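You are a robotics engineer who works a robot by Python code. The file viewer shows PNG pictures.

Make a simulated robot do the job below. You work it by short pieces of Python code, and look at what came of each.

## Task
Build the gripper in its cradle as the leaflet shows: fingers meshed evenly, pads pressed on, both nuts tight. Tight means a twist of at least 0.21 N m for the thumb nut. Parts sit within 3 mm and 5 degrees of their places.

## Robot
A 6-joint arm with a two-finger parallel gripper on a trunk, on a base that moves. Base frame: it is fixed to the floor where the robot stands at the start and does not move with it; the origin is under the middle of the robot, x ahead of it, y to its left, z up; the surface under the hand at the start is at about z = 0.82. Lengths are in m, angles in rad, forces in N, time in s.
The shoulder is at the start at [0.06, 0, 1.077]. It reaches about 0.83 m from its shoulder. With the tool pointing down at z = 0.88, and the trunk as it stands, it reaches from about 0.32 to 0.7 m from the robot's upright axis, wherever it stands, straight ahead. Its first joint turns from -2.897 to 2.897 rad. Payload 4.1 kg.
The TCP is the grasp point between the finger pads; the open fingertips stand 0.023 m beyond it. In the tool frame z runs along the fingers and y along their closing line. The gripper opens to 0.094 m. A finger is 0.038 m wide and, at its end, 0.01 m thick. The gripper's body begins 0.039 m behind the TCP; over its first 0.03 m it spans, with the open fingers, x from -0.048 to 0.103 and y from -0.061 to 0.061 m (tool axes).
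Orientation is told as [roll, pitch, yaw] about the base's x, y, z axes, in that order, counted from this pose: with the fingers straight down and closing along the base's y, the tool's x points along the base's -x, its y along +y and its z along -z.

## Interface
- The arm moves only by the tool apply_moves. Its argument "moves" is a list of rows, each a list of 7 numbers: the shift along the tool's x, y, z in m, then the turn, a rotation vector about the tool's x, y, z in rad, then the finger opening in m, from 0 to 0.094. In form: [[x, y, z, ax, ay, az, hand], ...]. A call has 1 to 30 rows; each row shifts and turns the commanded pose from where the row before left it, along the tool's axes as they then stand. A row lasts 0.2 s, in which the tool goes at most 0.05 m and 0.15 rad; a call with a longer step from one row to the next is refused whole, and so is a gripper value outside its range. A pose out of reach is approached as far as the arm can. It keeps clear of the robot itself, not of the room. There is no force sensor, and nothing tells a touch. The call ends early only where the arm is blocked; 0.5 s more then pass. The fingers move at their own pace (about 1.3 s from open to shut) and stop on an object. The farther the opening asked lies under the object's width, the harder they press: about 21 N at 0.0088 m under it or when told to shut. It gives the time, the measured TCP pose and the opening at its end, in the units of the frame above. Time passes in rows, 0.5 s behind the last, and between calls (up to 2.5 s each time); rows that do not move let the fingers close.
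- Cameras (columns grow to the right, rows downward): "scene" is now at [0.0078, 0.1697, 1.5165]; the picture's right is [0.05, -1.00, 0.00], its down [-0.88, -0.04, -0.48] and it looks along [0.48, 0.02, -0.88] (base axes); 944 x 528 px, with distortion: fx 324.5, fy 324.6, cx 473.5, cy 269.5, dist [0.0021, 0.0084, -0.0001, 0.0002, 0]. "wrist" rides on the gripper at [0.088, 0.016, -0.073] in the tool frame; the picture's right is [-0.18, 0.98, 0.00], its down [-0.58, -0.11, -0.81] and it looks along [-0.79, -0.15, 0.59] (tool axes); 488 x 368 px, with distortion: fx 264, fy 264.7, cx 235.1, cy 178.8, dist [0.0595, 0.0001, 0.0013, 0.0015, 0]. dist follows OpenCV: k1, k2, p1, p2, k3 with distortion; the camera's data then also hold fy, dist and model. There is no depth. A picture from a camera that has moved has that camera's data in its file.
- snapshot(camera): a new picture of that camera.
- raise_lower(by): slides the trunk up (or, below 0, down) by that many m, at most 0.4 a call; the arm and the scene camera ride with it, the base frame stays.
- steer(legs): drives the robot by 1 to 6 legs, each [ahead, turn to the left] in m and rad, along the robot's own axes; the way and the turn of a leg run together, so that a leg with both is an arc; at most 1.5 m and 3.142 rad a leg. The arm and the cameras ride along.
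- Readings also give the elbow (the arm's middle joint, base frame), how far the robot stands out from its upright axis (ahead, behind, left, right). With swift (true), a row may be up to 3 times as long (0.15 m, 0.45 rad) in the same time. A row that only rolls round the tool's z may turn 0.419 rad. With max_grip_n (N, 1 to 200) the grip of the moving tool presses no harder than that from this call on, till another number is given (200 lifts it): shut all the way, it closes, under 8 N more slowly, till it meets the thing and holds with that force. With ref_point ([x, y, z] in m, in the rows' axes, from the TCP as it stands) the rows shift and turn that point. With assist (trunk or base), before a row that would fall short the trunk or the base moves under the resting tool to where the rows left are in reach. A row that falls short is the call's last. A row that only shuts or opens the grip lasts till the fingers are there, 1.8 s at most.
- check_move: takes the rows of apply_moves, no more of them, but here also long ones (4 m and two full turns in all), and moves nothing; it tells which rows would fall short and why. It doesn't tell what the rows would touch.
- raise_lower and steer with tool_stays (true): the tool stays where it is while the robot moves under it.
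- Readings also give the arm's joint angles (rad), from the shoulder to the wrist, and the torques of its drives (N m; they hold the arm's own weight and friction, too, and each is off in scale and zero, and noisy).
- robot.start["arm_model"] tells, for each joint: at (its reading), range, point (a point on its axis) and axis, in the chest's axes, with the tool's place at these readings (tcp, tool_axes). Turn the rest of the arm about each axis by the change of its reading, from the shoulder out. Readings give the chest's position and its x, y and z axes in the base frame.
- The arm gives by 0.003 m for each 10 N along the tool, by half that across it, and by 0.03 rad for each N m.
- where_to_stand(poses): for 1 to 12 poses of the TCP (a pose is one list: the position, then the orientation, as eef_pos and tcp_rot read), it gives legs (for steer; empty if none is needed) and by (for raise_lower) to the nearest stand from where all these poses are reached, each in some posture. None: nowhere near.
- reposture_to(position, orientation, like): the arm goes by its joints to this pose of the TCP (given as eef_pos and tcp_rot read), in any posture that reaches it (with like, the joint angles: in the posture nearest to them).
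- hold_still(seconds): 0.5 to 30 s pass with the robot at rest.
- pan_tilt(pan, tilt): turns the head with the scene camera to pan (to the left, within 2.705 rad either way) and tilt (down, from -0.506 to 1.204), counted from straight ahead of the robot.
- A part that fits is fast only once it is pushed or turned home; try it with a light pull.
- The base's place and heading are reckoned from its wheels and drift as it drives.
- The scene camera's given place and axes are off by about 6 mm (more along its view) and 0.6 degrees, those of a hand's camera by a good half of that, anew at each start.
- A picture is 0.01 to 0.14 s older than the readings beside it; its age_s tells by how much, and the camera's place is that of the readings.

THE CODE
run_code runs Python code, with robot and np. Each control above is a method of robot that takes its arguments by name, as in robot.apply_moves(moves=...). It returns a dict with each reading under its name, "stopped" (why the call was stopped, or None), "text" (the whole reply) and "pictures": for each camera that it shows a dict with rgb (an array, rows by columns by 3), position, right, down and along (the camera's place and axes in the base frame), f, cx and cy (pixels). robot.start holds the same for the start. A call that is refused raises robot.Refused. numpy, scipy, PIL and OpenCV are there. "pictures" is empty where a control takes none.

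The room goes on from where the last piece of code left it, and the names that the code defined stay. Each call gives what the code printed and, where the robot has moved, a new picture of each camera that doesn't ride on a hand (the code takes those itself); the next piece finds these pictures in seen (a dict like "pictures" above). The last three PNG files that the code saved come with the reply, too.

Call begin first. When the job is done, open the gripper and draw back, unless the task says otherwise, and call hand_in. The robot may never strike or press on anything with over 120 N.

Request:
begin()

```text
The code runs in /workdir/runs/start0.
time: 0.0
eef_pos: [0.4318, -0.0133, 1.1282]
tcp_rot: [0.001, 0.0, 0.001]
gripper_width: 0.0941
joint angles: [0.033, 0.023, 0.0, 1.901, 0.0, 1.218, -0.033]
joint torques: [0.11, -9.44, 0.35, -7.34, 0.04, -0.02, 0.05]
elbow: [0.103, 0.0017, 1.3874]
trunk travel left (down, up): [-0.507, 0.083]
robot x, y, heading: [-0.0035, -0.0018, 0.001]
stands out: [0.48, 0.255, 0.28, 0.268]
chest position: [0.0004, 0.0006, 1.0767]
chest axes: [[1.0, 0.0, 0.0], [0.0, 1.0, -0.0001], [0.0, 0.0001, 1.0]]
head pan, tilt: [0.047, 1.07]
at 0 s; pictures: scene
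```

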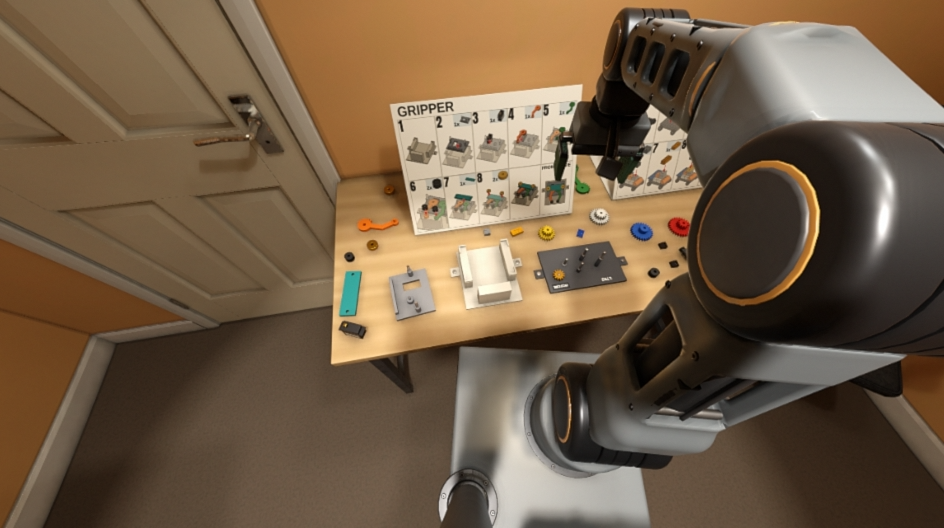

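```python
import numpy as np, cv2, time
from PIL import Image
print(robot.start.keys())
for k,v in robot.start.items():
    if k not in('pictures','text'): print(k,v)
p=robot.start['pictures']['scene']
print({k:v for k,v in p.items() if k!='rgb'})
im=Image.fromarray(p['rgb']).crop((320,70,720,370)).resize((1600,1200),Image.LANCZOS); im.save('a.png')
r=robot.snapshot(camera='wrist')
print(r['text'])
w=r['pictures']['wrist']
print({k:v for k,v in w.items() if k!='rgb'})
Image.fromarray(w['rgb']).resize((976,736),Image.LANCZOS).save('b.png')
```

```text
dict_keys(['stopped', 'text', 'time', 'eef_pos', 'tcp_rot', 'gripper_width', 'joint angles', 'joint torques', 'elbow', 'trunk travel left (down, up)', 'robot x, y, heading', 'stands out', 'chest position', 'chest axes', 'head pan, tilt', 'pictures', 'arm_model'])
stopped None
time 0.0
eef_pos [0.4318, -0.0133, 1.1282]
tcp_rot [0.001, 0.0, 0.001]
gripper_width 0.0941
joint angles [0.033, 0.023, 0.0, 1.901, 0.0, 1.218, -0.033]
joint torques [0.11, -9.44, 0.35, -7.34, 0.04, -0.02, 0.05]
elbow [0.103, 0.0017, 1.3874]
trunk travel left (down, up) [-0.507, 0.083]
robot x, y, heading [-0.0035, -0.0018, 0.001]
stands out [0.48, 0.255, 0.28, 0.268]
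chest position [0.0004, 0.0006, 1.0767]
chest axes [[1.0, 0.0, 0.0], [0.0, 1.0, -0.0001], [0.0, 0.0001, 1.0]]
head pan, tilt [0.047, 1.07]
arm_model {'at': [0.03264, 0.02321, 0.0, 1.90066, 0.0, 1.21772, -0.03264], 'range': [[-2.86234, 2.86234], [-1.46608, 2.05949], [0.0, 0.0], [0.03491, 2.56563], [-2.86234, 2.86234], [-2.00713, 2.00713], [-3.00197, 3.00197]], 'point': [[0.06, -0.0001, -0.1608], [0.06, -0.0001, 0.0001], [0.0622, -0.0001, 0.0937], [0.1035, -0.0015, 0.3113], [0.2171, -0.0052, 0.308], [0.4319, -0.0122, 0.2288], [0.4319, -0.0122, 0.1588]], 'axis': [[0.0, 0.0001, -1.0], [0.0326, 0.9995, 0.0001], [0.0, 0.0, 0.0], [0.0326, 0.9995, 0.0001], [0.9378, -0.0306, -0.3458], [0.0326, 0.9995, 0.0], [0.0, 0.0, -1.0]], 'slides': [False, False, False, False, False, False, False], 'tcp': [0.4319, -0.0122, 0.0518], 'tool_axes': [[-1.0, 0.0, 0.0], [0.0, 1.0, 0.0], [0.0, 0.0, -1.0]]}
{'position': array([0.0078, 0.1697, 1.5165]), 'right': array([ 4.660e-02, -9.989e-01,  1.000e-04]), 'down': array([-0.8762, -0.0409, -0.4802]), 'along': array([ 0.4797,  0.0223, -0.8772]), 'f': 324.5, 'cx': 473.5, 'cy': 269.5, 'fy': 324.6, 'dist': array([ 0.0021,  0.0084, -0.0001,  0.0002,  0.    ]), 'model': 'radial', 'age_s': 0.118}
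taken
{'position': array([0.3453, 0.0052, 1.2009]), 'right': array([1.855e-01, 9.826e-01, 9.000e-04]), 'down': array([ 0.5811, -0.1104,  0.8063]), 'along': array([ 0.7924, -0.149 , -0.5915]), 'f': 264.0, 'cx': 235.1, 'cy': 178.8, 'fy': 264.7, 'dist': array([0.0595, 0.0001, 0.0013, 0.0015, 0.    ]), 'model': 'radial', 'age_s': 0.11}
at 0 s; pictures: a.png, b.png
```

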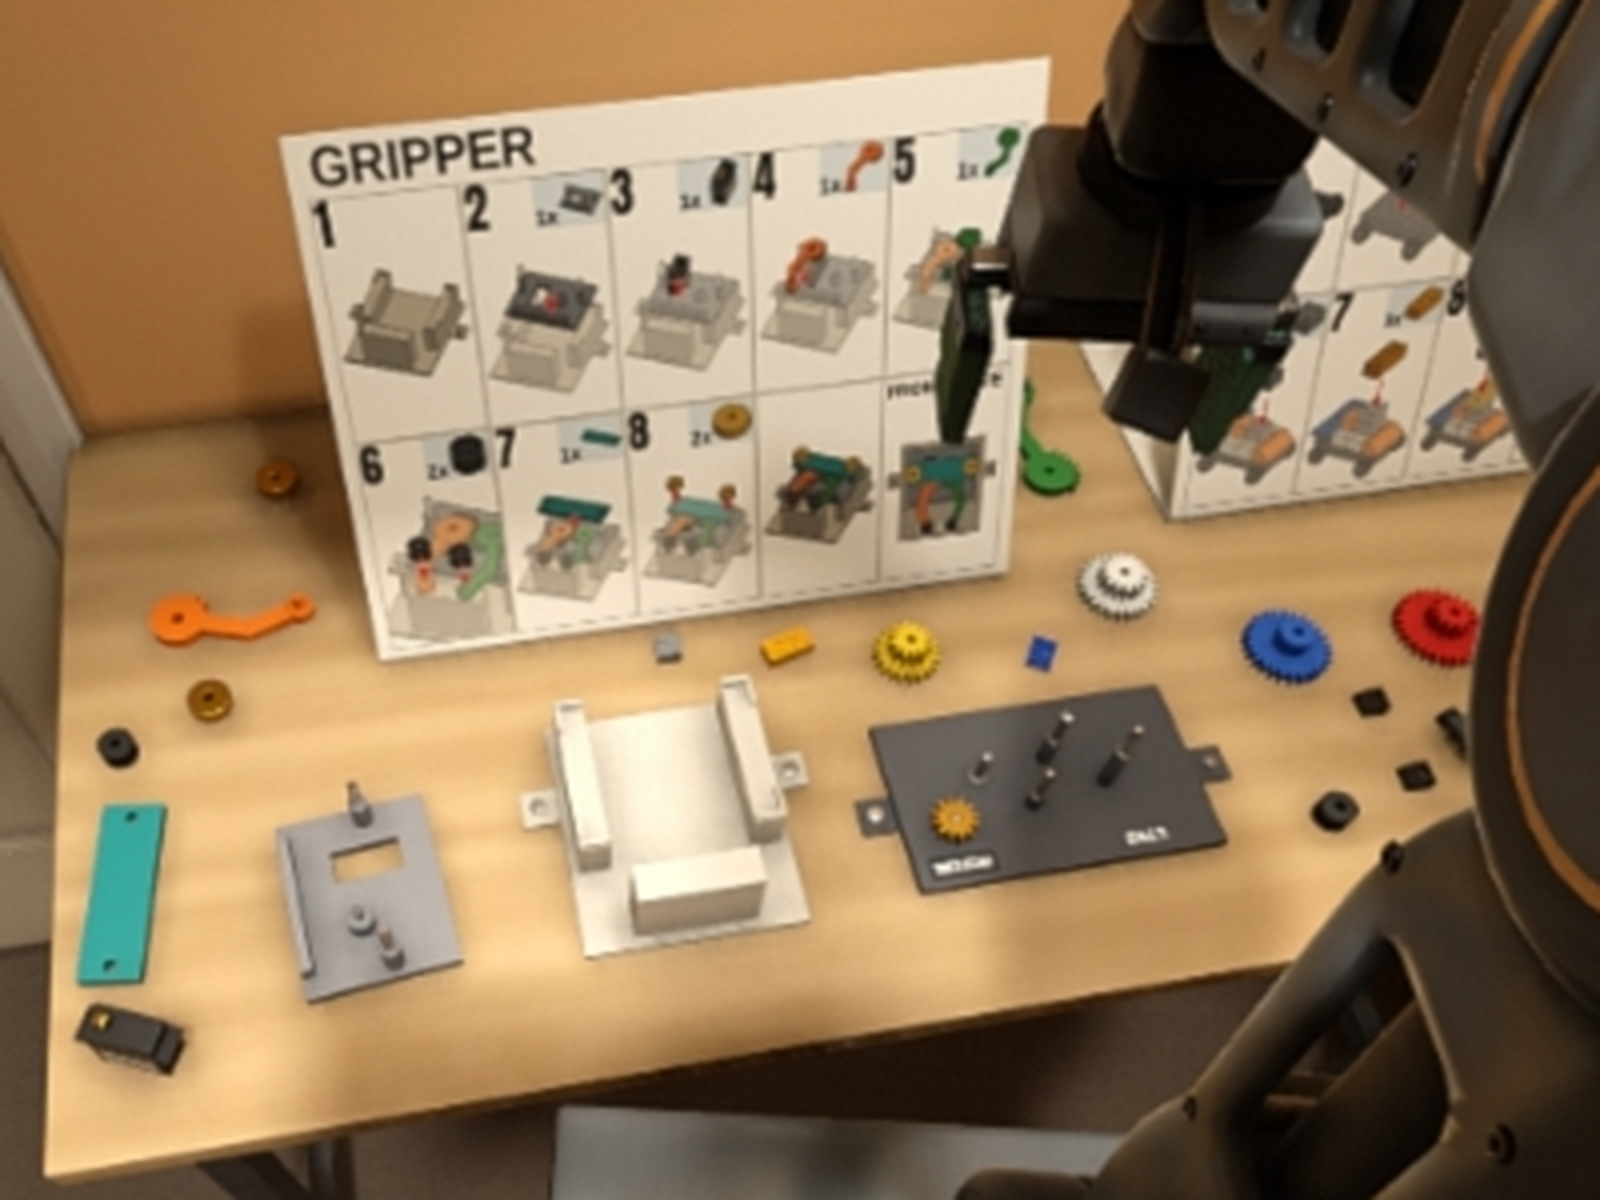

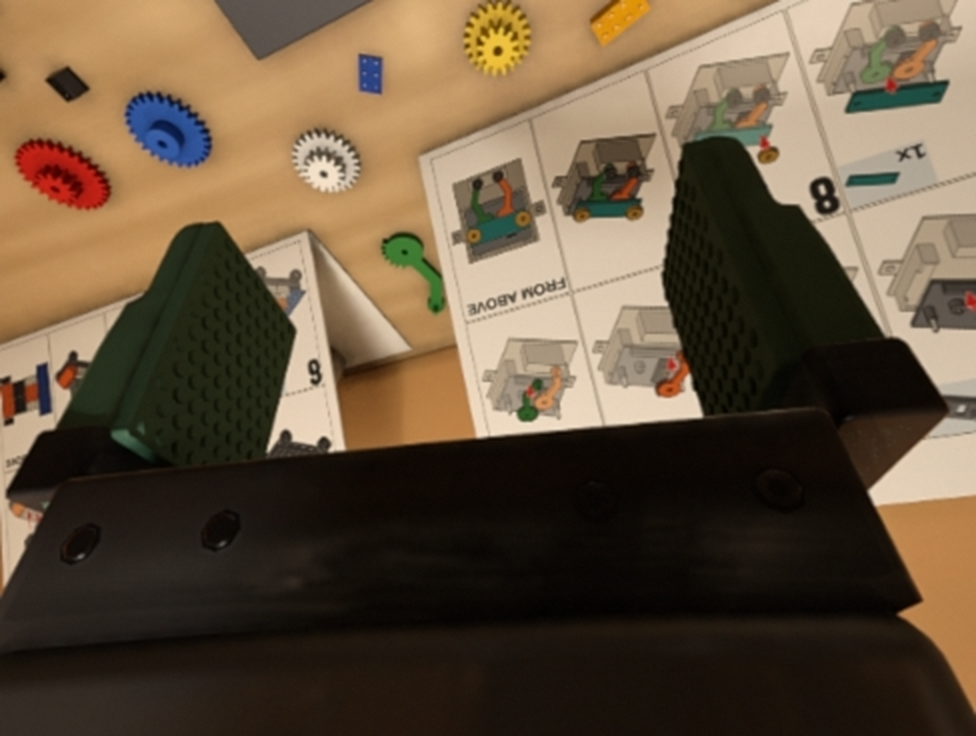

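```python
from scipy.spatial.transform import Rotation as Rot
np.set_printoptions(precision=4,suppress=True,linewidth=160)
R0=np.diag([-1.,1,-1])
def rpy2R(r): return Rot.from_euler('xyz',r).as_matrix()@R0
def R2rpy(R): return Rot.from_matrix(R@R0).as_euler('xyz')
def Kd(p): return np.array([[p['f'],0,p['cx']],[0,p.get('fy',p['f']),p['cy']],[0,0,1.]]),np.array(p['dist'],float)
def camR(p):
    M=np.array([p['right'],p['down'],p['along']],float).T
    u,s,vt=np.linalg.svd(M); return u@vt
def ray(p,uv):
    K,d=Kd(p); n=cv2.undistortPoints(np.array(uv,float).reshape(-1,1,2),K,d).reshape(-1,2)
    v=np.c_[n,np.ones(len(n))]@camR(p).T
    return v/np.linalg.norm(v,axis=1)[:,None]
def onz(p,uv,z):
    v=ray(p,uv); o=np.array(p['position']); t=(z-o[2])/v[:,2]
    return (o+v*t[:,None]).squeeze()
def proj(p,X):
    X=np.array(X,float).reshape(-1,3); K,d=Kd(p)
    c=(X-np.array(p['position']))@camR(p)
    return cv2.projectPoints(c,np.zeros(3),np.zeros(3),K,d)[0].reshape(-1,2).squeeze()
def tri(obs):
    A=np.zeros((3,3));b=np.zeros(3)
    for p,uv in obs:
        v=ray(p,uv)[0]; M=np.eye(3)-np.outer(v,v); A+=M; b+=M@np.array(p['position'])
    X=np.linalg.solve(A,b)
    return X,[np.round(proj(p,X)-np.array(uv),1) for p,uv in obs]
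S0=robot.start['pictures']['scene']; W0=w
def c2(u,v): return (320+u/4-.5,70+v/4-.5)
for n,uv in dict(nutA=(277,477),nutB=(210,700),pad1=(118,745),pad2=(1335,810),orH=(178,618),orT=(298,605),cov1=(131,817),cov2=(110,965),servo=(130,1040),plate=(370,895),crBL=(588,955),crBR=(810,920),crTL=(548,730),green=(1050,470),leafL=(383,658),leafR=(1007,572),tabFL=(47,1175),tabBL=(75,445),tabF=(1270,965),leaf2=(1172,518)).items():
    print(n,onz(S0,c2(*uv),0.82))
print(tri([(S0,c2(1007,572)),(W0,(420/2,157/2))]))
print(tri([(S0,c2(1172,518)),(W0,(309/2,231/2))]))
print(tri([(S0,c2(1050,470)),(W0,(405/2,251/2))]))
```

```text
nutA [0.6378 0.4393 0.82  ]
nutB [0.4493 0.4498 0.82  ]
pad1 [0.4133 0.5007 0.82  ]
pad2 [ 0.4021 -0.2497  0.82  ]
orH [0.5124 0.4836 0.82  ]
orT [0.5267 0.406  0.82  ]
cov1 [0.3632 0.481  0.82  ]
cov2 [0.2678 0.4714 0.82  ]
servo [0.2244 0.4499 0.82  ]
plate [0.3183 0.329  0.82  ]
crBL [0.2866 0.1987 0.82  ]
crBR [0.3144 0.0709 0.82  ]
crTL [0.4369 0.2326 0.82  ]
green [ 0.6698 -0.1079  0.82  ]
leafL [0.4868 0.3438 0.82  ]
leafR [ 0.5766 -0.0686  0.82  ]
tabFL [0.1494 0.4769 0.82  ]
tabBL [0.6609 0.5893 0.82  ]
tabF [ 0.2988 -0.1908  0.82  ]
leaf2 [ 0.6293 -0.1873  0.82  ]
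(array([ 0.615 , -0.0884,  0.7703]), [array([1. , 0.6]), array([1.8, 0.8])])
(array([ 0.6334, -0.1937,  0.8194]), [array([ 2. , -0.9]), array([ 2.4, -1.8])])
(array([ 0.7847, -0.1589,  0.6964]), [array([0.6, 0.6]), array([1. , 0.6])])
at 0 s; pictures: none, as the robot has not moved
```

```python
BL=onz(S0,c2(383,658),0.82);BR=onz(S0,c2(1007,572),0.82)
u=(BR-BL)/np.linalg.norm(BR-BL); print(u,np.degrees(np.arctan2(u[0],-u[1])))
def onplane(p,uv,P,n):
    v=ray(p,uv); o=np.array(p['position']); t=((P-o)@n)/(v@n); return (o+v*t[:,None]).squeeze()
TL=onplane(S0,c2(280,137),BL,u);TR=onplane(S0,c2(1049,57),BR,u)
print(TL,TR,TL-BL,TR-BR)
print(r.keys())
print(robot.check_move(moves=[[0,0.15,0,0,0,0,0.094]]))
```

```text
[ 0.2128 -0.9771  0.    ] 12.28530005914682
[0.6313 0.3752 1.0853] [ 0.7239 -0.0365  1.0825] [0.1445 0.0315 0.2653] [0.1473 0.0321 0.2625]
dict_keys(['stopped', 'text', 'taken', 'pictures'])
{'stopped': None, 'text': 'every row is in reach', 'every row is in reach': '', 'pictures': {}}
at 0 s; pictures: scene
```

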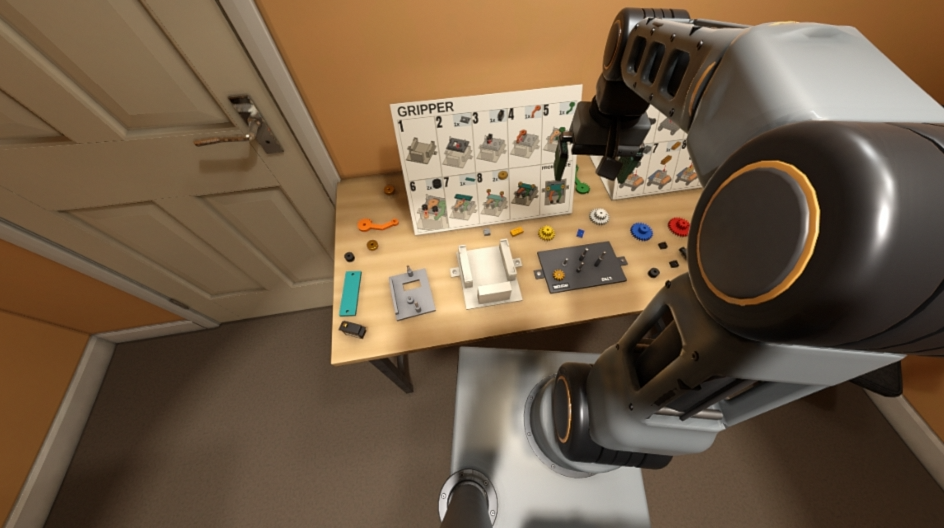

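```python
class St: pass
st=St(); st.p=np.array(robot.start['eef_pos']); st.R=rpy2R(robot.start['tcp_rot']); st.g=0.094; st.last=robot.start
def mp(): return np.array(st.last['eef_pos'])
def mR(): return rpy2R(st.last['tcp_rot'])
def rows_to(p0,Ra,p1,Rb,g,step=0.03,astep=0.1,nmin=1):
    p1=np.array(p1,float); rv=Rot.from_matrix(Ra.T@Rb).as_rotvec()
    n=max(nmin,int(np.ceil(np.linalg.norm(p1-p0)/step-1e-9)),int(np.ceil(np.linalg.norm(rv)/astep-1e-9)))
    rows=[];R=Ra.copy();dR=Rot.from_rotvec(rv/n).as_matrix()
    for i in range(n):
        rows.append([float(x) for x in list(R.T@((p1-p0)/n))+list(rv/n)+[g]]); R=R@dR
    return rows
def send(rows,**kw):
    for i in range(0,len(rows),30):
        ch=rows[i:i+30]
        r=robot.apply_moves(moves=ch,**kw); st.last=r
        for row in ch:
            st.p=st.p+st.R@np.array(row[:3]); st.R=st.R@Rot.from_rotvec(row[3:6]).as_matrix(); st.g=row[6]
        if r['stopped']:
            print('STOPPED',r['stopped']); print(r['text']); st.p=mp(); st.R=mR(); raise RuntimeError('stopped')
    return r
def rep(tag=''):
    r=st.last
    print(tag,'pos',mp(),'err mm',np.round((mp()-st.p)*1e3,1),'rot err',np.round(np.degrees(Rot.from_matrix(mR()@st.R.T).as_rotvec()),2),'w',r['gripper_width'],'q',r['joint angles'],'tq',r['joint torques'])
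def chk(p,R):
    rv=Rot.from_matrix(st.R.T@R).as_rotvec()
    return robot.check_move(moves=[[float(x) for x in list(st.R.T@(np.array(p)-st.p))+list(rv)+[st.g]]])['text']
def goto(p=None,R=None,g=None,step=0.035,astep=0.12,nmin=1,quiet=False,**kw):
    p=st.p if p is None else np.array(p,float); R=st.R if R is None else R; g=st.g if g is None else g
    r=send(rows_to(st.p,st.R,p,R,g,step,astep,nmin),**kw)
    if not quiet: rep()
    return r
def Rz(a): return Rot.from_euler('z',a,degrees=True).as_matrix()
def Ry(a): return Rot.from_euler('y',a,degrees=True).as_matrix()
def Rx(a): return Rot.from_euler('x',a,degrees=True).as_matrix()
def TR_(yaw,pitch=0,roll=0): return Rz(yaw)@Ry(pitch)@Rx(roll)@R0   # pitch<0: fingers point forward
CAMP=np.array([0.088,0.016,-0.073])
PICS={}
def snap(name=None,cam='wrist',save=None,sc=2):
    p=robot.snapshot(camera=cam)['pictures'][cam]
    p['tp']=mp().copy(); p['tR']=mR().copy(); p['w']=st.last['gripper_width']; p['q']=st.last['joint angles']
    if name: PICS[name]=p
    if save:
        im=Image.fromarray(p['rgb']); im=im.resize((im.width*sc,im.height*sc),Image.LANCZOS)
        im.save(save)
    return p
def rect(p,O,ex,ey,w,h,res=0.0003):
    xs=(np.arange(int(w/res))+.5)*res; ys=(np.arange(int(h/res))+.5)*res
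    X=np.array(O)[None,None]+xs[None,:,None]*np.array(ex)+ys[:,None,None]*np.array(ey)
    uv=proj(p,X.reshape(-1,3)).reshape(len(ys),len(xs),2).astype(np.float32)
    return cv2.remap(p['rgb'],uv[...,0],uv[...,1],cv2.INTER_CUBIC)
lu=u; lup=(TL-BL)/np.linalg.norm(TL-BL); ln=np.cross(lu,lup); print(ln)
def leafpose(a,b,d=0.19,pitch=-15):
    R=TR_(12.3+8,pitch)
    tgt=BL+lu*a+lup*b
    Rc=R@R0.T@camR(W0)
    dr=Rc@np.array([0,-0.33,1]); dr/=np.linalg.norm(dr)
    cam=tgt+dr*d/(dr@ln)
    p=cam-R@CAMP
    pts=[p+R@np.array(x) for x in [(-.019,.06,.023),(-.019,-.06,.023),(-.048,.061,-.039),(-.048,-.061,-.039)]]
    print('clear',[round((x-BL)@ln,3) for x in pts],'p',p)
    return p,R
for a,b in [(0.33,0.2),(0.33,0.07),(0.21,0.2),(0.09,0.2),(0.09,0.07)]:
    p,R=leafpose(a,b); print(chk(p,R))
```

```text
[-0.8535 -0.1859  0.4868]
clear [np.float64(0.053), np.float64(0.038), np.float64(0.075), np.float64(0.061)] p [0.6099 0.0314 1.0705]
every row is in reach
clear [np.float64(0.053), np.float64(0.038), np.float64(0.075), np.float64(0.061)] p [0.548  0.0179 0.9569]
every row is in reach
clear [np.float64(0.053), np.float64(0.038), np.float64(0.075), np.float64(0.061)] p [0.5843 0.1486 1.0705]
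every row is in reach
clear [np.float64(0.053), np.float64(0.038), np.float64(0.075), np.float64(0.061)] p [0.5588 0.2659 1.0705]
every row is in reach
clear [np.float64(0.053), np.float64(0.038), np.float64(0.075), np.float64(0.061)] p [0.497  0.2524 0.9569]
every row is in reach
at 0 s; pictures: scene
```

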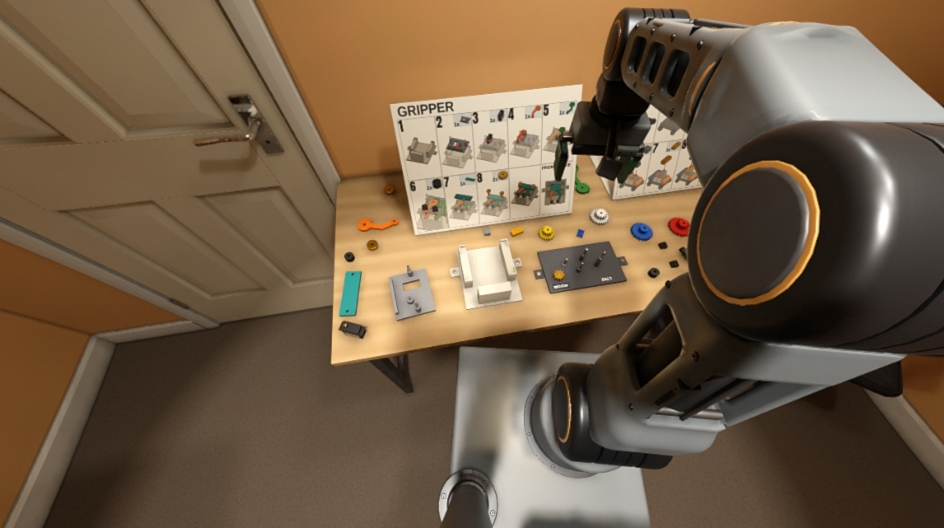

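```python
def leafshot(a,b,name,w=0.19,h=0.14,d=0.19):
    p,R=leafpose(a,b,d); goto(p,R)
    pic=snap(name)
    im=rect(pic,BL+lu*(a-w/2)+lup*(b+h/2),lu,-lup,w,h,0.00015)
    Image.fromarray(im).save(name+'.png')
leafshot(0.335,0.185,'L45',d=0.2)
leafshot(0.335,0.065,'L910',d=0.2)
Image.fromarray(PICS['L910']['rgb'][::-1,::-1]).resize((976,736),Image.LANCZOS).save('b.png')
```

```text
clear [np.float64(0.063), np.float64(0.048), np.float64(0.085), np.float64(0.071)] p [0.5962 0.0233 1.0639]
 pos [0.5977 0.0242 1.0643] err mm [1.5 0.9 0.4] rot err [-0.24 -0.16 -0.15] w 0.0941 q [-0.017, 0.461, 0.0, 1.531, 0.105, 0.902, -0.391] tq [0.38, -15.69, 0.21, -7.33, 0.18, -0.35, 0.01]
clear [np.float64(0.063), np.float64(0.048), np.float64(0.085), np.float64(0.071)] p [0.5391 0.0108 0.9591]
 pos [0.538 0.011 0.959] err mm [-1.1  0.2 -0.1] rot err [-0.16 -0.19 -0.13] w 0.0941 q [0.009, 0.456, 0.0, 1.895, 0.171, 0.546, -0.497] tq [0.22, -15.07, 0.29, -6.48, 0.01, -0.21, 0.12]
at 3 s; pictures: scene, L45.png, L910.png, b.png
```

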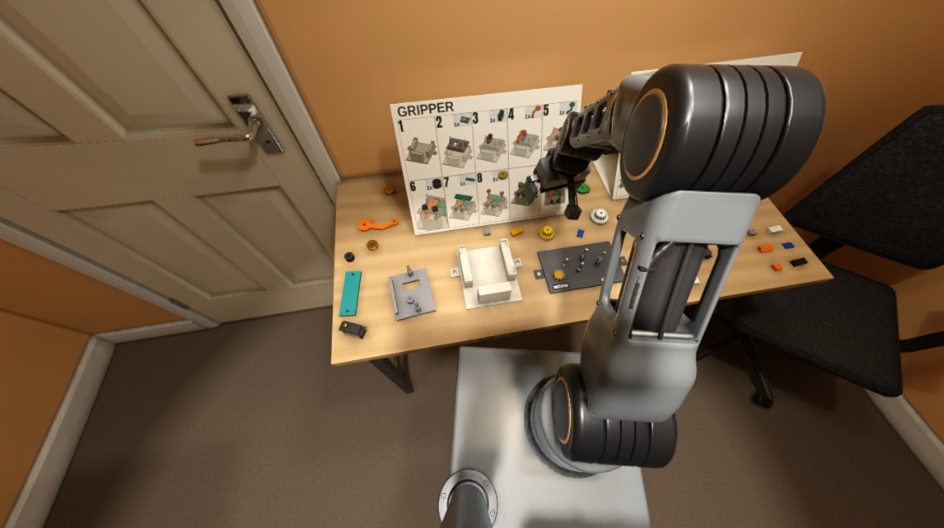

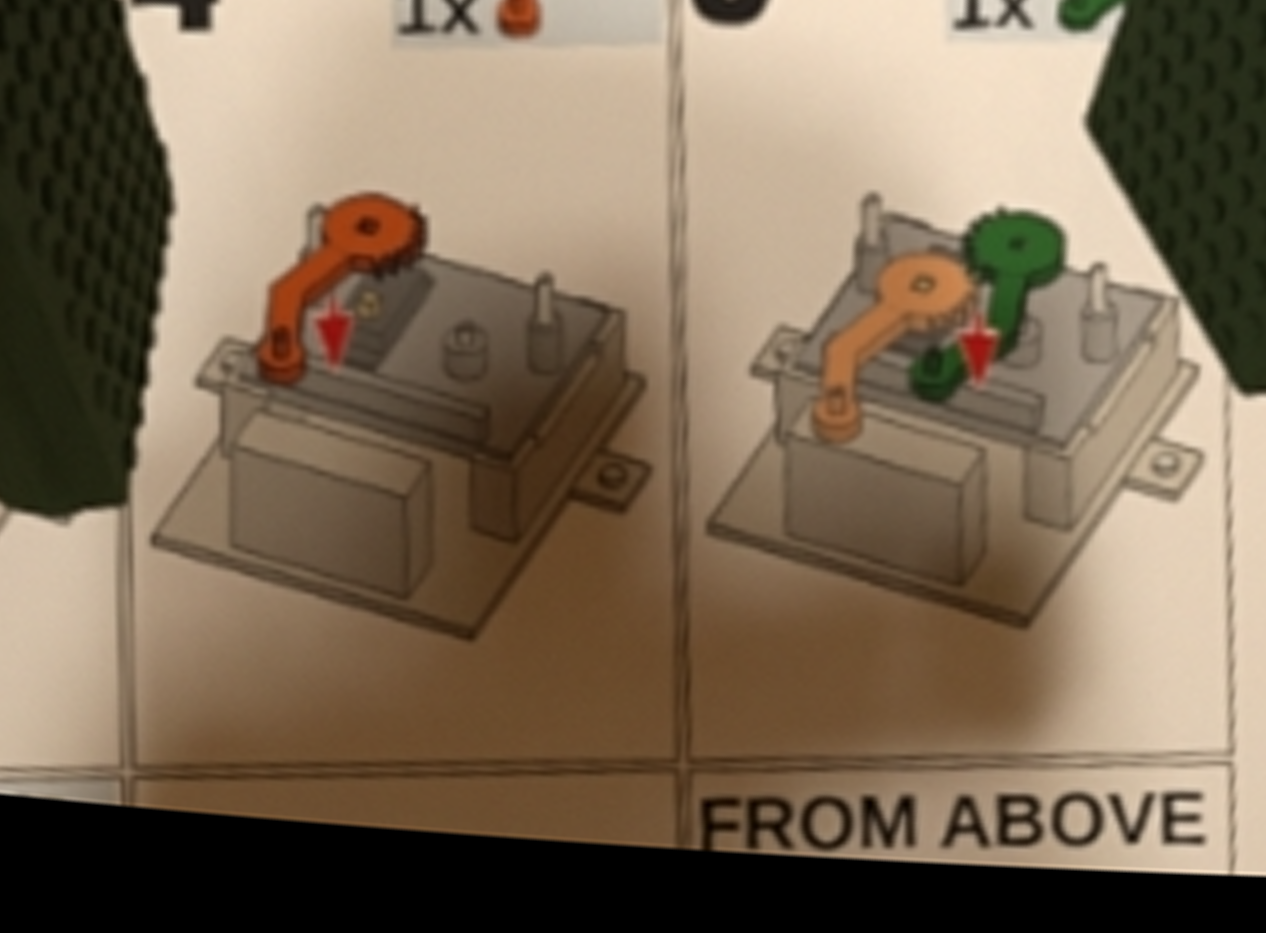

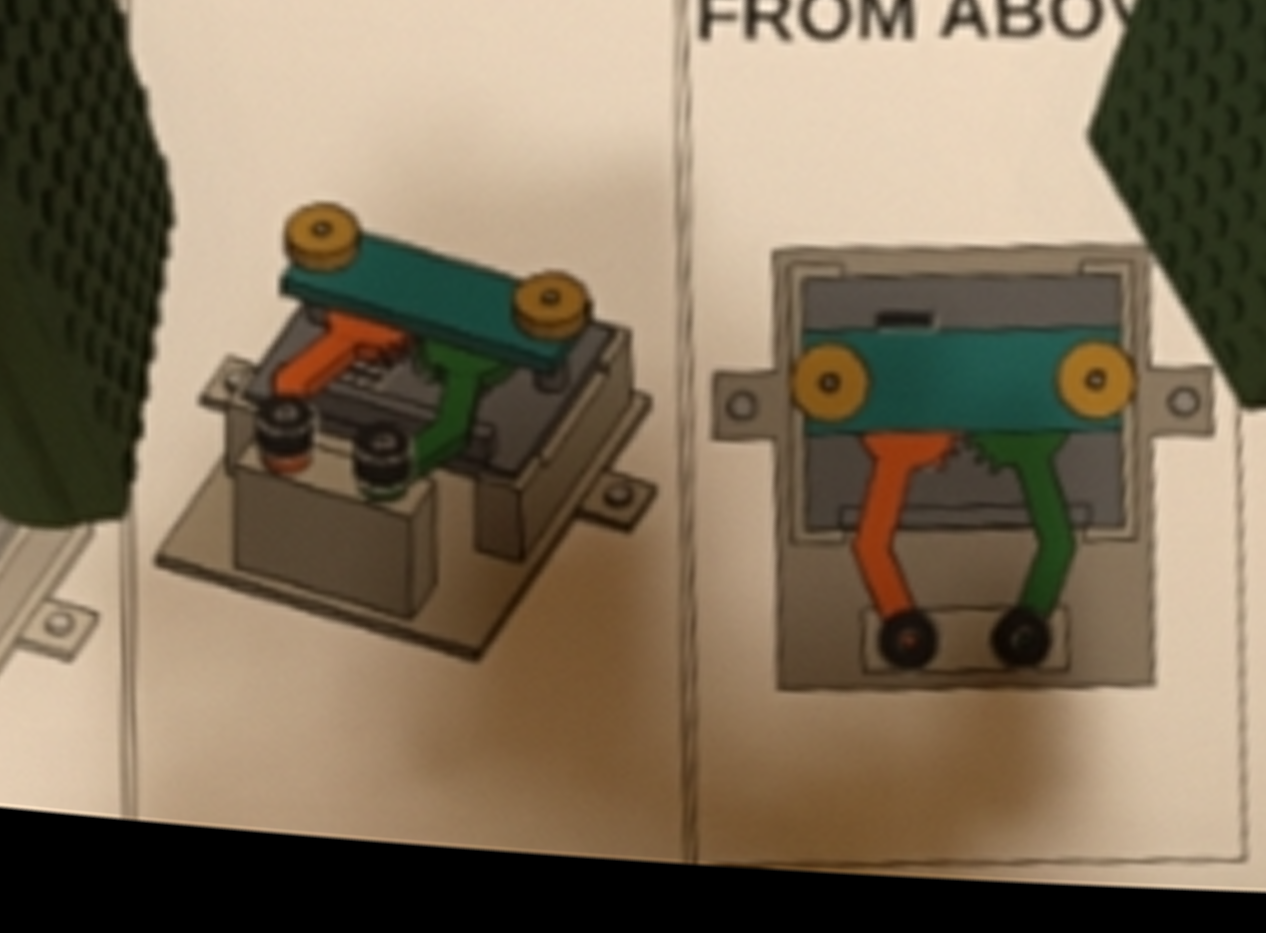

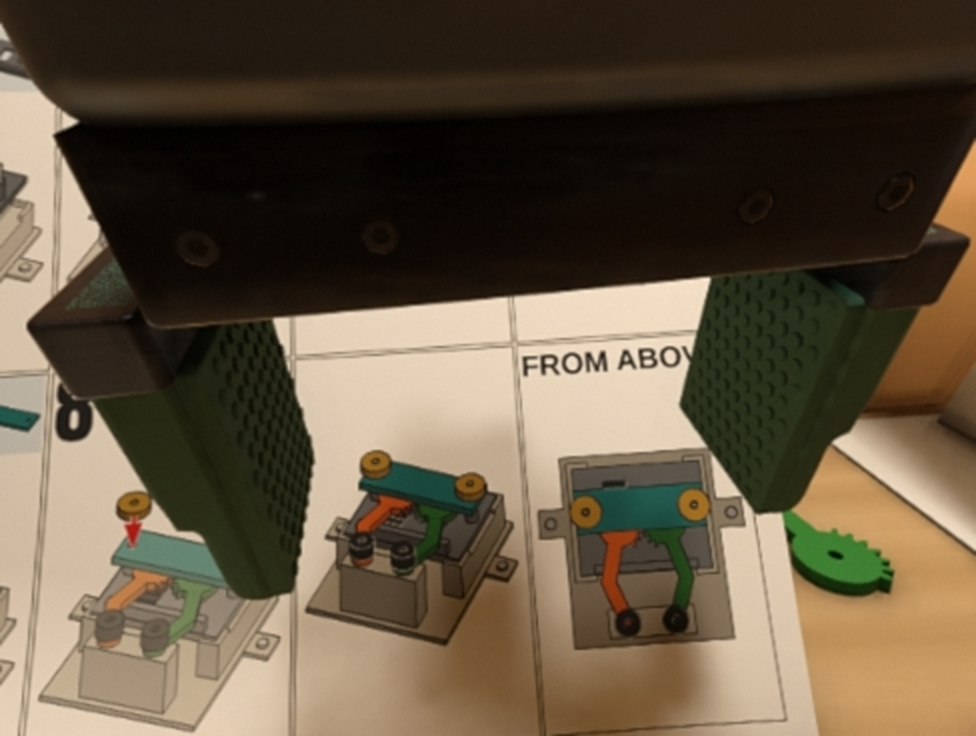

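```python
leafshot(0.21,0.07,'L78',d=0.195)
leafshot(0.075,0.07,'L67',d=0.195)
leafshot(0.17,0.205,'L23',d=0.195)
```

```text
clear [np.float64(0.058), np.float64(0.043), np.float64(0.08), np.float64(0.066)] p [0.5187 0.1343 0.9602]
 pos [0.5189 0.1346 0.9594] err mm [ 0.2  0.3 -0.8] rot err [-0.32 -0.25 -0.18] w 0.0941 q [-0.281, 0.447, 0.0, 1.908, 0.024, 0.522, -0.091] tq [0.3, -14.54, 0.49, -6.42, 0.1, -0.37, 0.04]
clear [np.float64(0.058), np.float64(0.043), np.float64(0.08), np.float64(0.066)] p [0.49   0.2662 0.9602]
 pos [0.4903 0.2669 0.9618] err mm [0.3 0.7 1.6] rot err [-0.34 -0.2  -0.12] w 0.0941 q [-0.579, 0.518, 0.0, 1.785, -0.113, 0.585, 0.312] tq [0.43, -16.02, 0.21, -6.28, 0.03, -0.38, 0.03]
clear [np.float64(0.058), np.float64(0.043), np.float64(0.08), np.float64(0.066)] p [0.5744 0.1874 1.0781]
 pos [0.5735 0.1886 1.0799] err mm [-0.9  1.2  1.8] rot err [-0.24 -0.16 -0.09] w 0.0941 q [-0.353, 0.471, 0.0, 1.468, -0.003, 0.939, 0.002] tq [-0.35, -15.89, 0.51, -7.76, -0.06, -0.32, 0.09]
at 8 s; pictures: scene, L78.png, L67.png, L23.png
```

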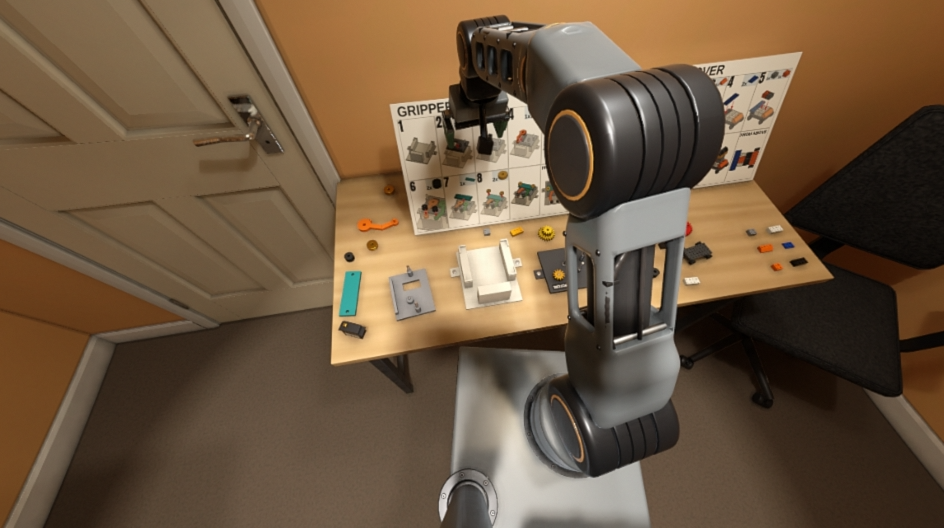

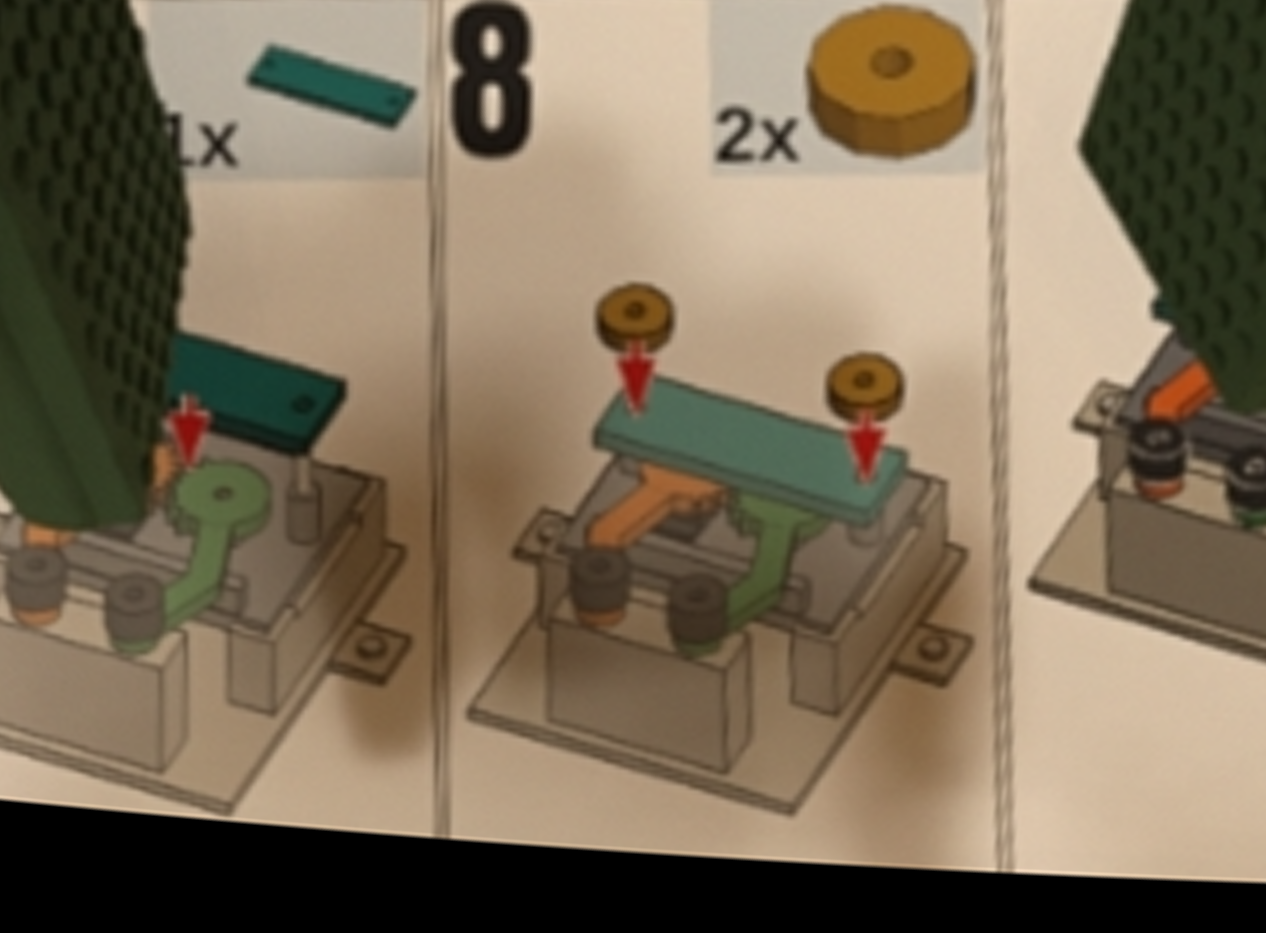

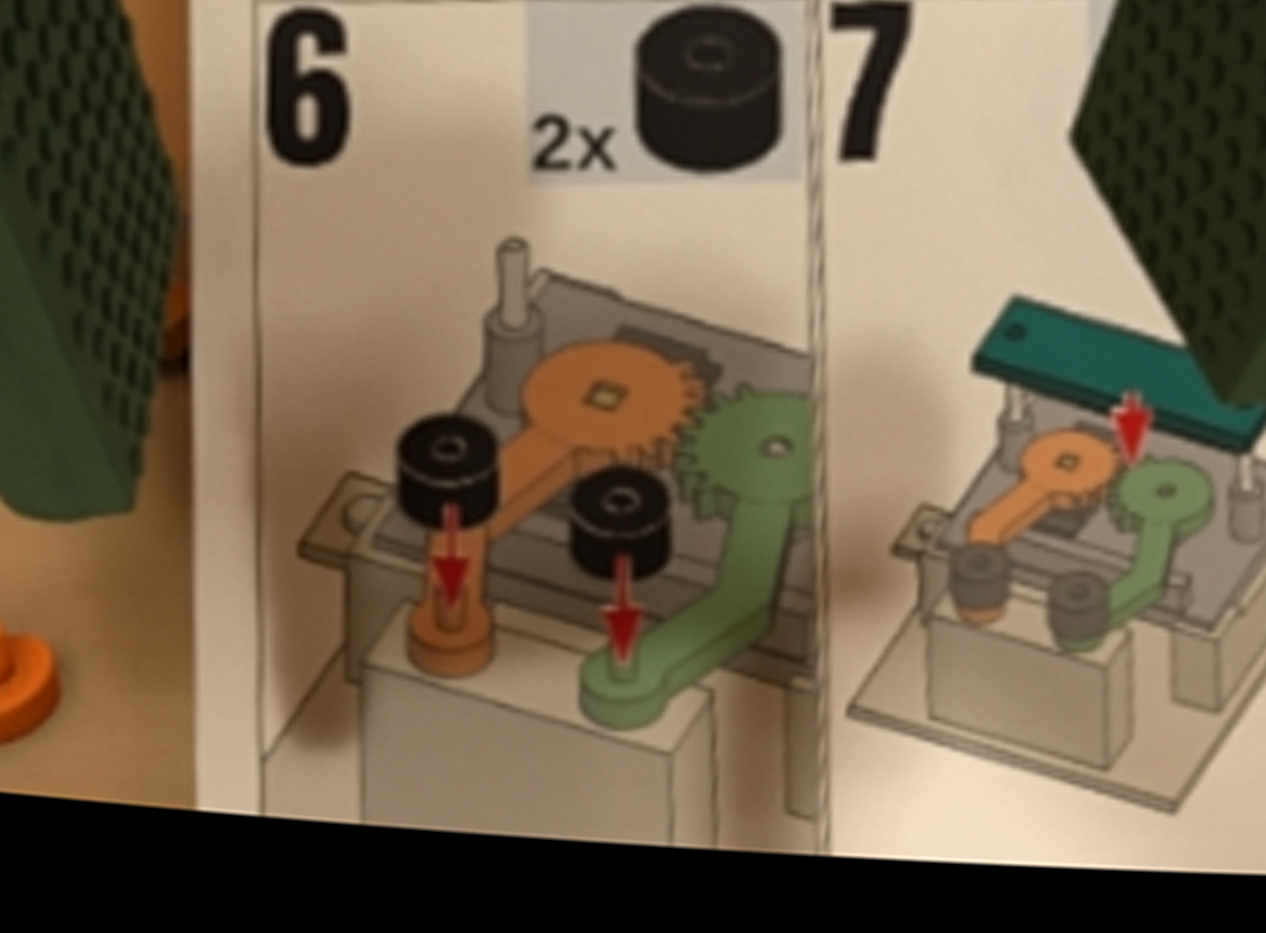

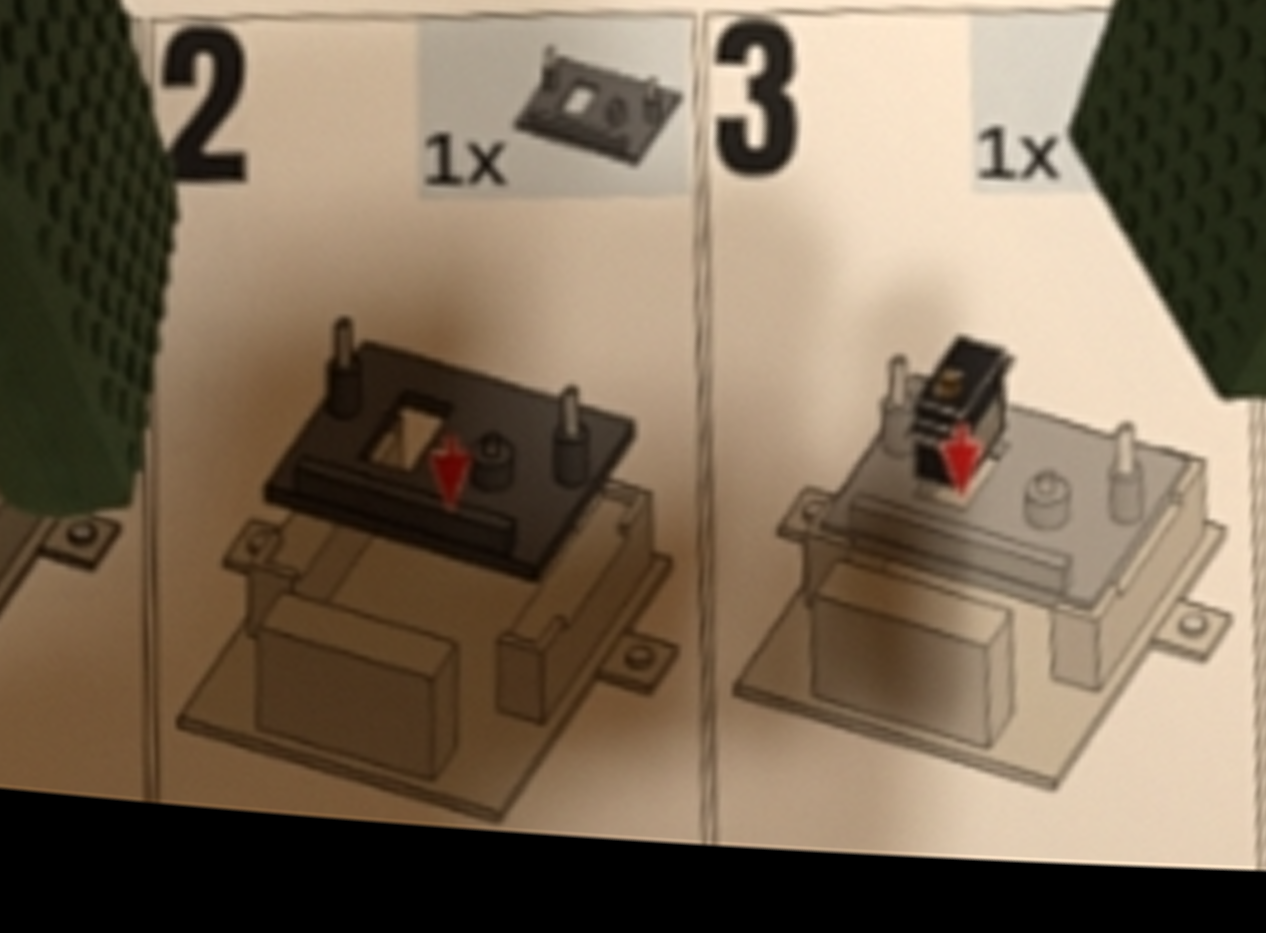

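```python
RC_T=rpy2R(robot.start['tcp_rot']).T@camR(W0); PC_T=rpy2R(robot.start['tcp_rot']).T@(W0['position']-np.array(robot.start['eef_pos']))
for n,p in PICS.items():
    print(n,p['tR'].T@(p['position']-p['tp']),np.degrees(Rot.from_matrix(RC_T.T@p['tR'].T@camR(p)).as_rotvec()))
def viewpose(T,yaw,pitch=20,d=0.2,px=(0.02,-0.3),roll=0):
    R=TR_(yaw,pitch,roll); dr=R@RC_T@np.array([px[0],px[1],1]); dr/=np.linalg.norm(dr)
    p=np.array(T)-dr*d-R@CAMP
    return p,R
def lowest(p,R):
    pts=[(x,y,.023) for x in(-.019,.019) for y in (-.06,.06)]+[(x,y,-.039) for x in(-.048,.103) for y in (-.061,.061)]
    P=np.array(pts)@R.T+p
    return round(P[:,2].min(),3)
def show(p,fn,crop=(0,0,488,240),sc=3,gamma=1.0,flip=True):
    im=p['rgb']
    if gamma!=1: im=(255*(im/255.)**gamma).astype(np.uint8)
    im=Image.fromarray(im).crop(crop); im=im.resize((im.width*sc,im.height*sc),Image.BICUBIC)
    if flip: im=im.rotate(180)
    im.save(fn)
CR=np.array([0.375,0.152,0.85])
for T,yaw,pi in [(CR,20,0),(CR,20,20),((0.318,0.329,0.83),20,15)]:
    p,R=viewpose(T,yaw,pi,0.24); print(p,lowest(p,R),chk(p,R))
```

```text
L45 [ 0.0876  0.0169 -0.0733] [-0.034   0.1534 -0.0878]
L910 [ 0.0865  0.0171 -0.0718] [-0.0356  0.0183 -0.0703]
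L78 [ 0.0873  0.0166 -0.0724] [ 0.102   0.107  -0.0488]
L67 [ 0.0877  0.0177 -0.0712] [-0.0733  0.1232  0.0338]
L23 [ 0.086   0.0166 -0.0716] [0.0698 0.1421 0.0014]
[0.3212 0.1393 0.9685] 0.946 every row is in reach
[0.3624 0.1543 0.9801] 0.952 every row is in reach
[0.2948 0.3274 0.9587] 0.932 every row is in reach
at 8 s; pictures: scene
```

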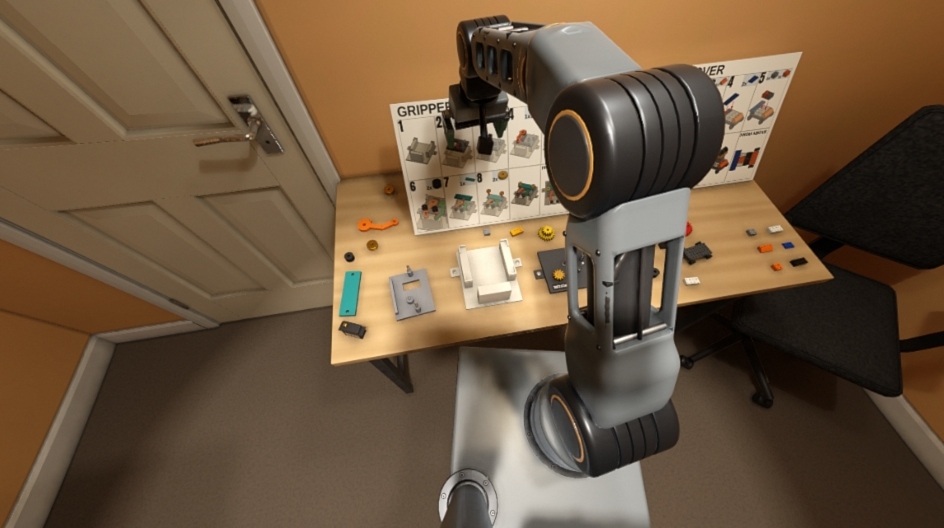

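```python
_snap=snap
def snap(name=None,cam='wrist',save=None,sc=2):
    p=_snap(name,cam,save,sc); p['cp']=st.p.copy(); p['cR']=st.R.copy(); p['rd']={k:v for k,v in st.last.items() if k not in('pictures','text')}
    return p
def look(name,T,yaw,pitch=15,d=0.22,roll=0,px=(0.02,-0.3),**kw):
    p,R=viewpose(T,yaw,pitch,d,px,roll)
    t=chk(p,R)
    if 'every row' not in t: print(name,t); return
    goto(p,R); robot.hold_still(seconds=0.5)
    st.last=robot.hold_still(seconds=0.5); rep('  held')
    pic=snap(name); show(pic,name+'.png',**kw); return pic
look('c0',CR,20,0,0.24);look('c1',CR,20,22,0.24);look('p0',(0.318,0.329,0.83),20,15,0.22);
```

```text
pos [0.318  0.1394 0.9669] err mm [-3.2  0.1 -1.6] rot err [-0.22  0.1   0.17] w 0.0941 q [-0.494, 0.065, 0.0, 2.409, -0.005, 0.672, 0.147] tq [0.68, -7.82, 0.44, -5.77, 0.08, 0.04, 0.04]
  held pos [0.3184 0.1395 0.967 ] err mm [-2.8  0.2 -1.5] rot err [-0.22  0.1   0.17] w 0.0941 q [-0.494, 0.066, 0.0, 2.407, -0.003, 0.674, 0.147] tq [0.14, -8.24, 0.4, -5.58, 0.05, -0.02, 0.06]
 pos [0.3653 0.1569 0.9809] err mm [-1.4  1.1  0.5] rot err [0.17 0.   0.05] w 0.0941 q [-0.452, 0.36, 0.0, 1.991, 0.042, 1.171, 0.077] tq [0.13, -12.97, 0.24, -5.47, 0.03, 0.32, 0.07]
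  held pos [0.3652 0.1569 0.9809] err mm [-1.5  1.1  0.5] rot err [0.17 0.   0.05] w 0.0941 q [-0.452, 0.36, 0.0, 1.991, 0.042, 1.171, 0.077] tq [-0.01, -12.55, 0.42, -5.65, 0.07, 0.41, 0.07]
 pos [0.3017 0.3315 0.9405] err mm [-0.7  3.3  0.3] rot err [-0.41  0.17  0.03] w 0.0941 q [-0.885, 0.531, 0.0, 1.841, 0.154, 1.007, 0.44] tq [0.53, -15.6, 0.53, -5.47, 0.23, 0.14, 0.03]
  held pos [0.3019 0.3296 0.9405] err mm [-0.5  1.4  0.3] rot err [-0.04  0.12 -0.06] w 0.0941 q [-0.881, 0.525, 0.0, 1.847, 0.157, 1.002, 0.433] tq [0.13, -14.62, 0.31, -5.68, 0.15, 0.27, 0.07]
at 16 s; pictures: scene, c0.png, c1.png, p0.png
```

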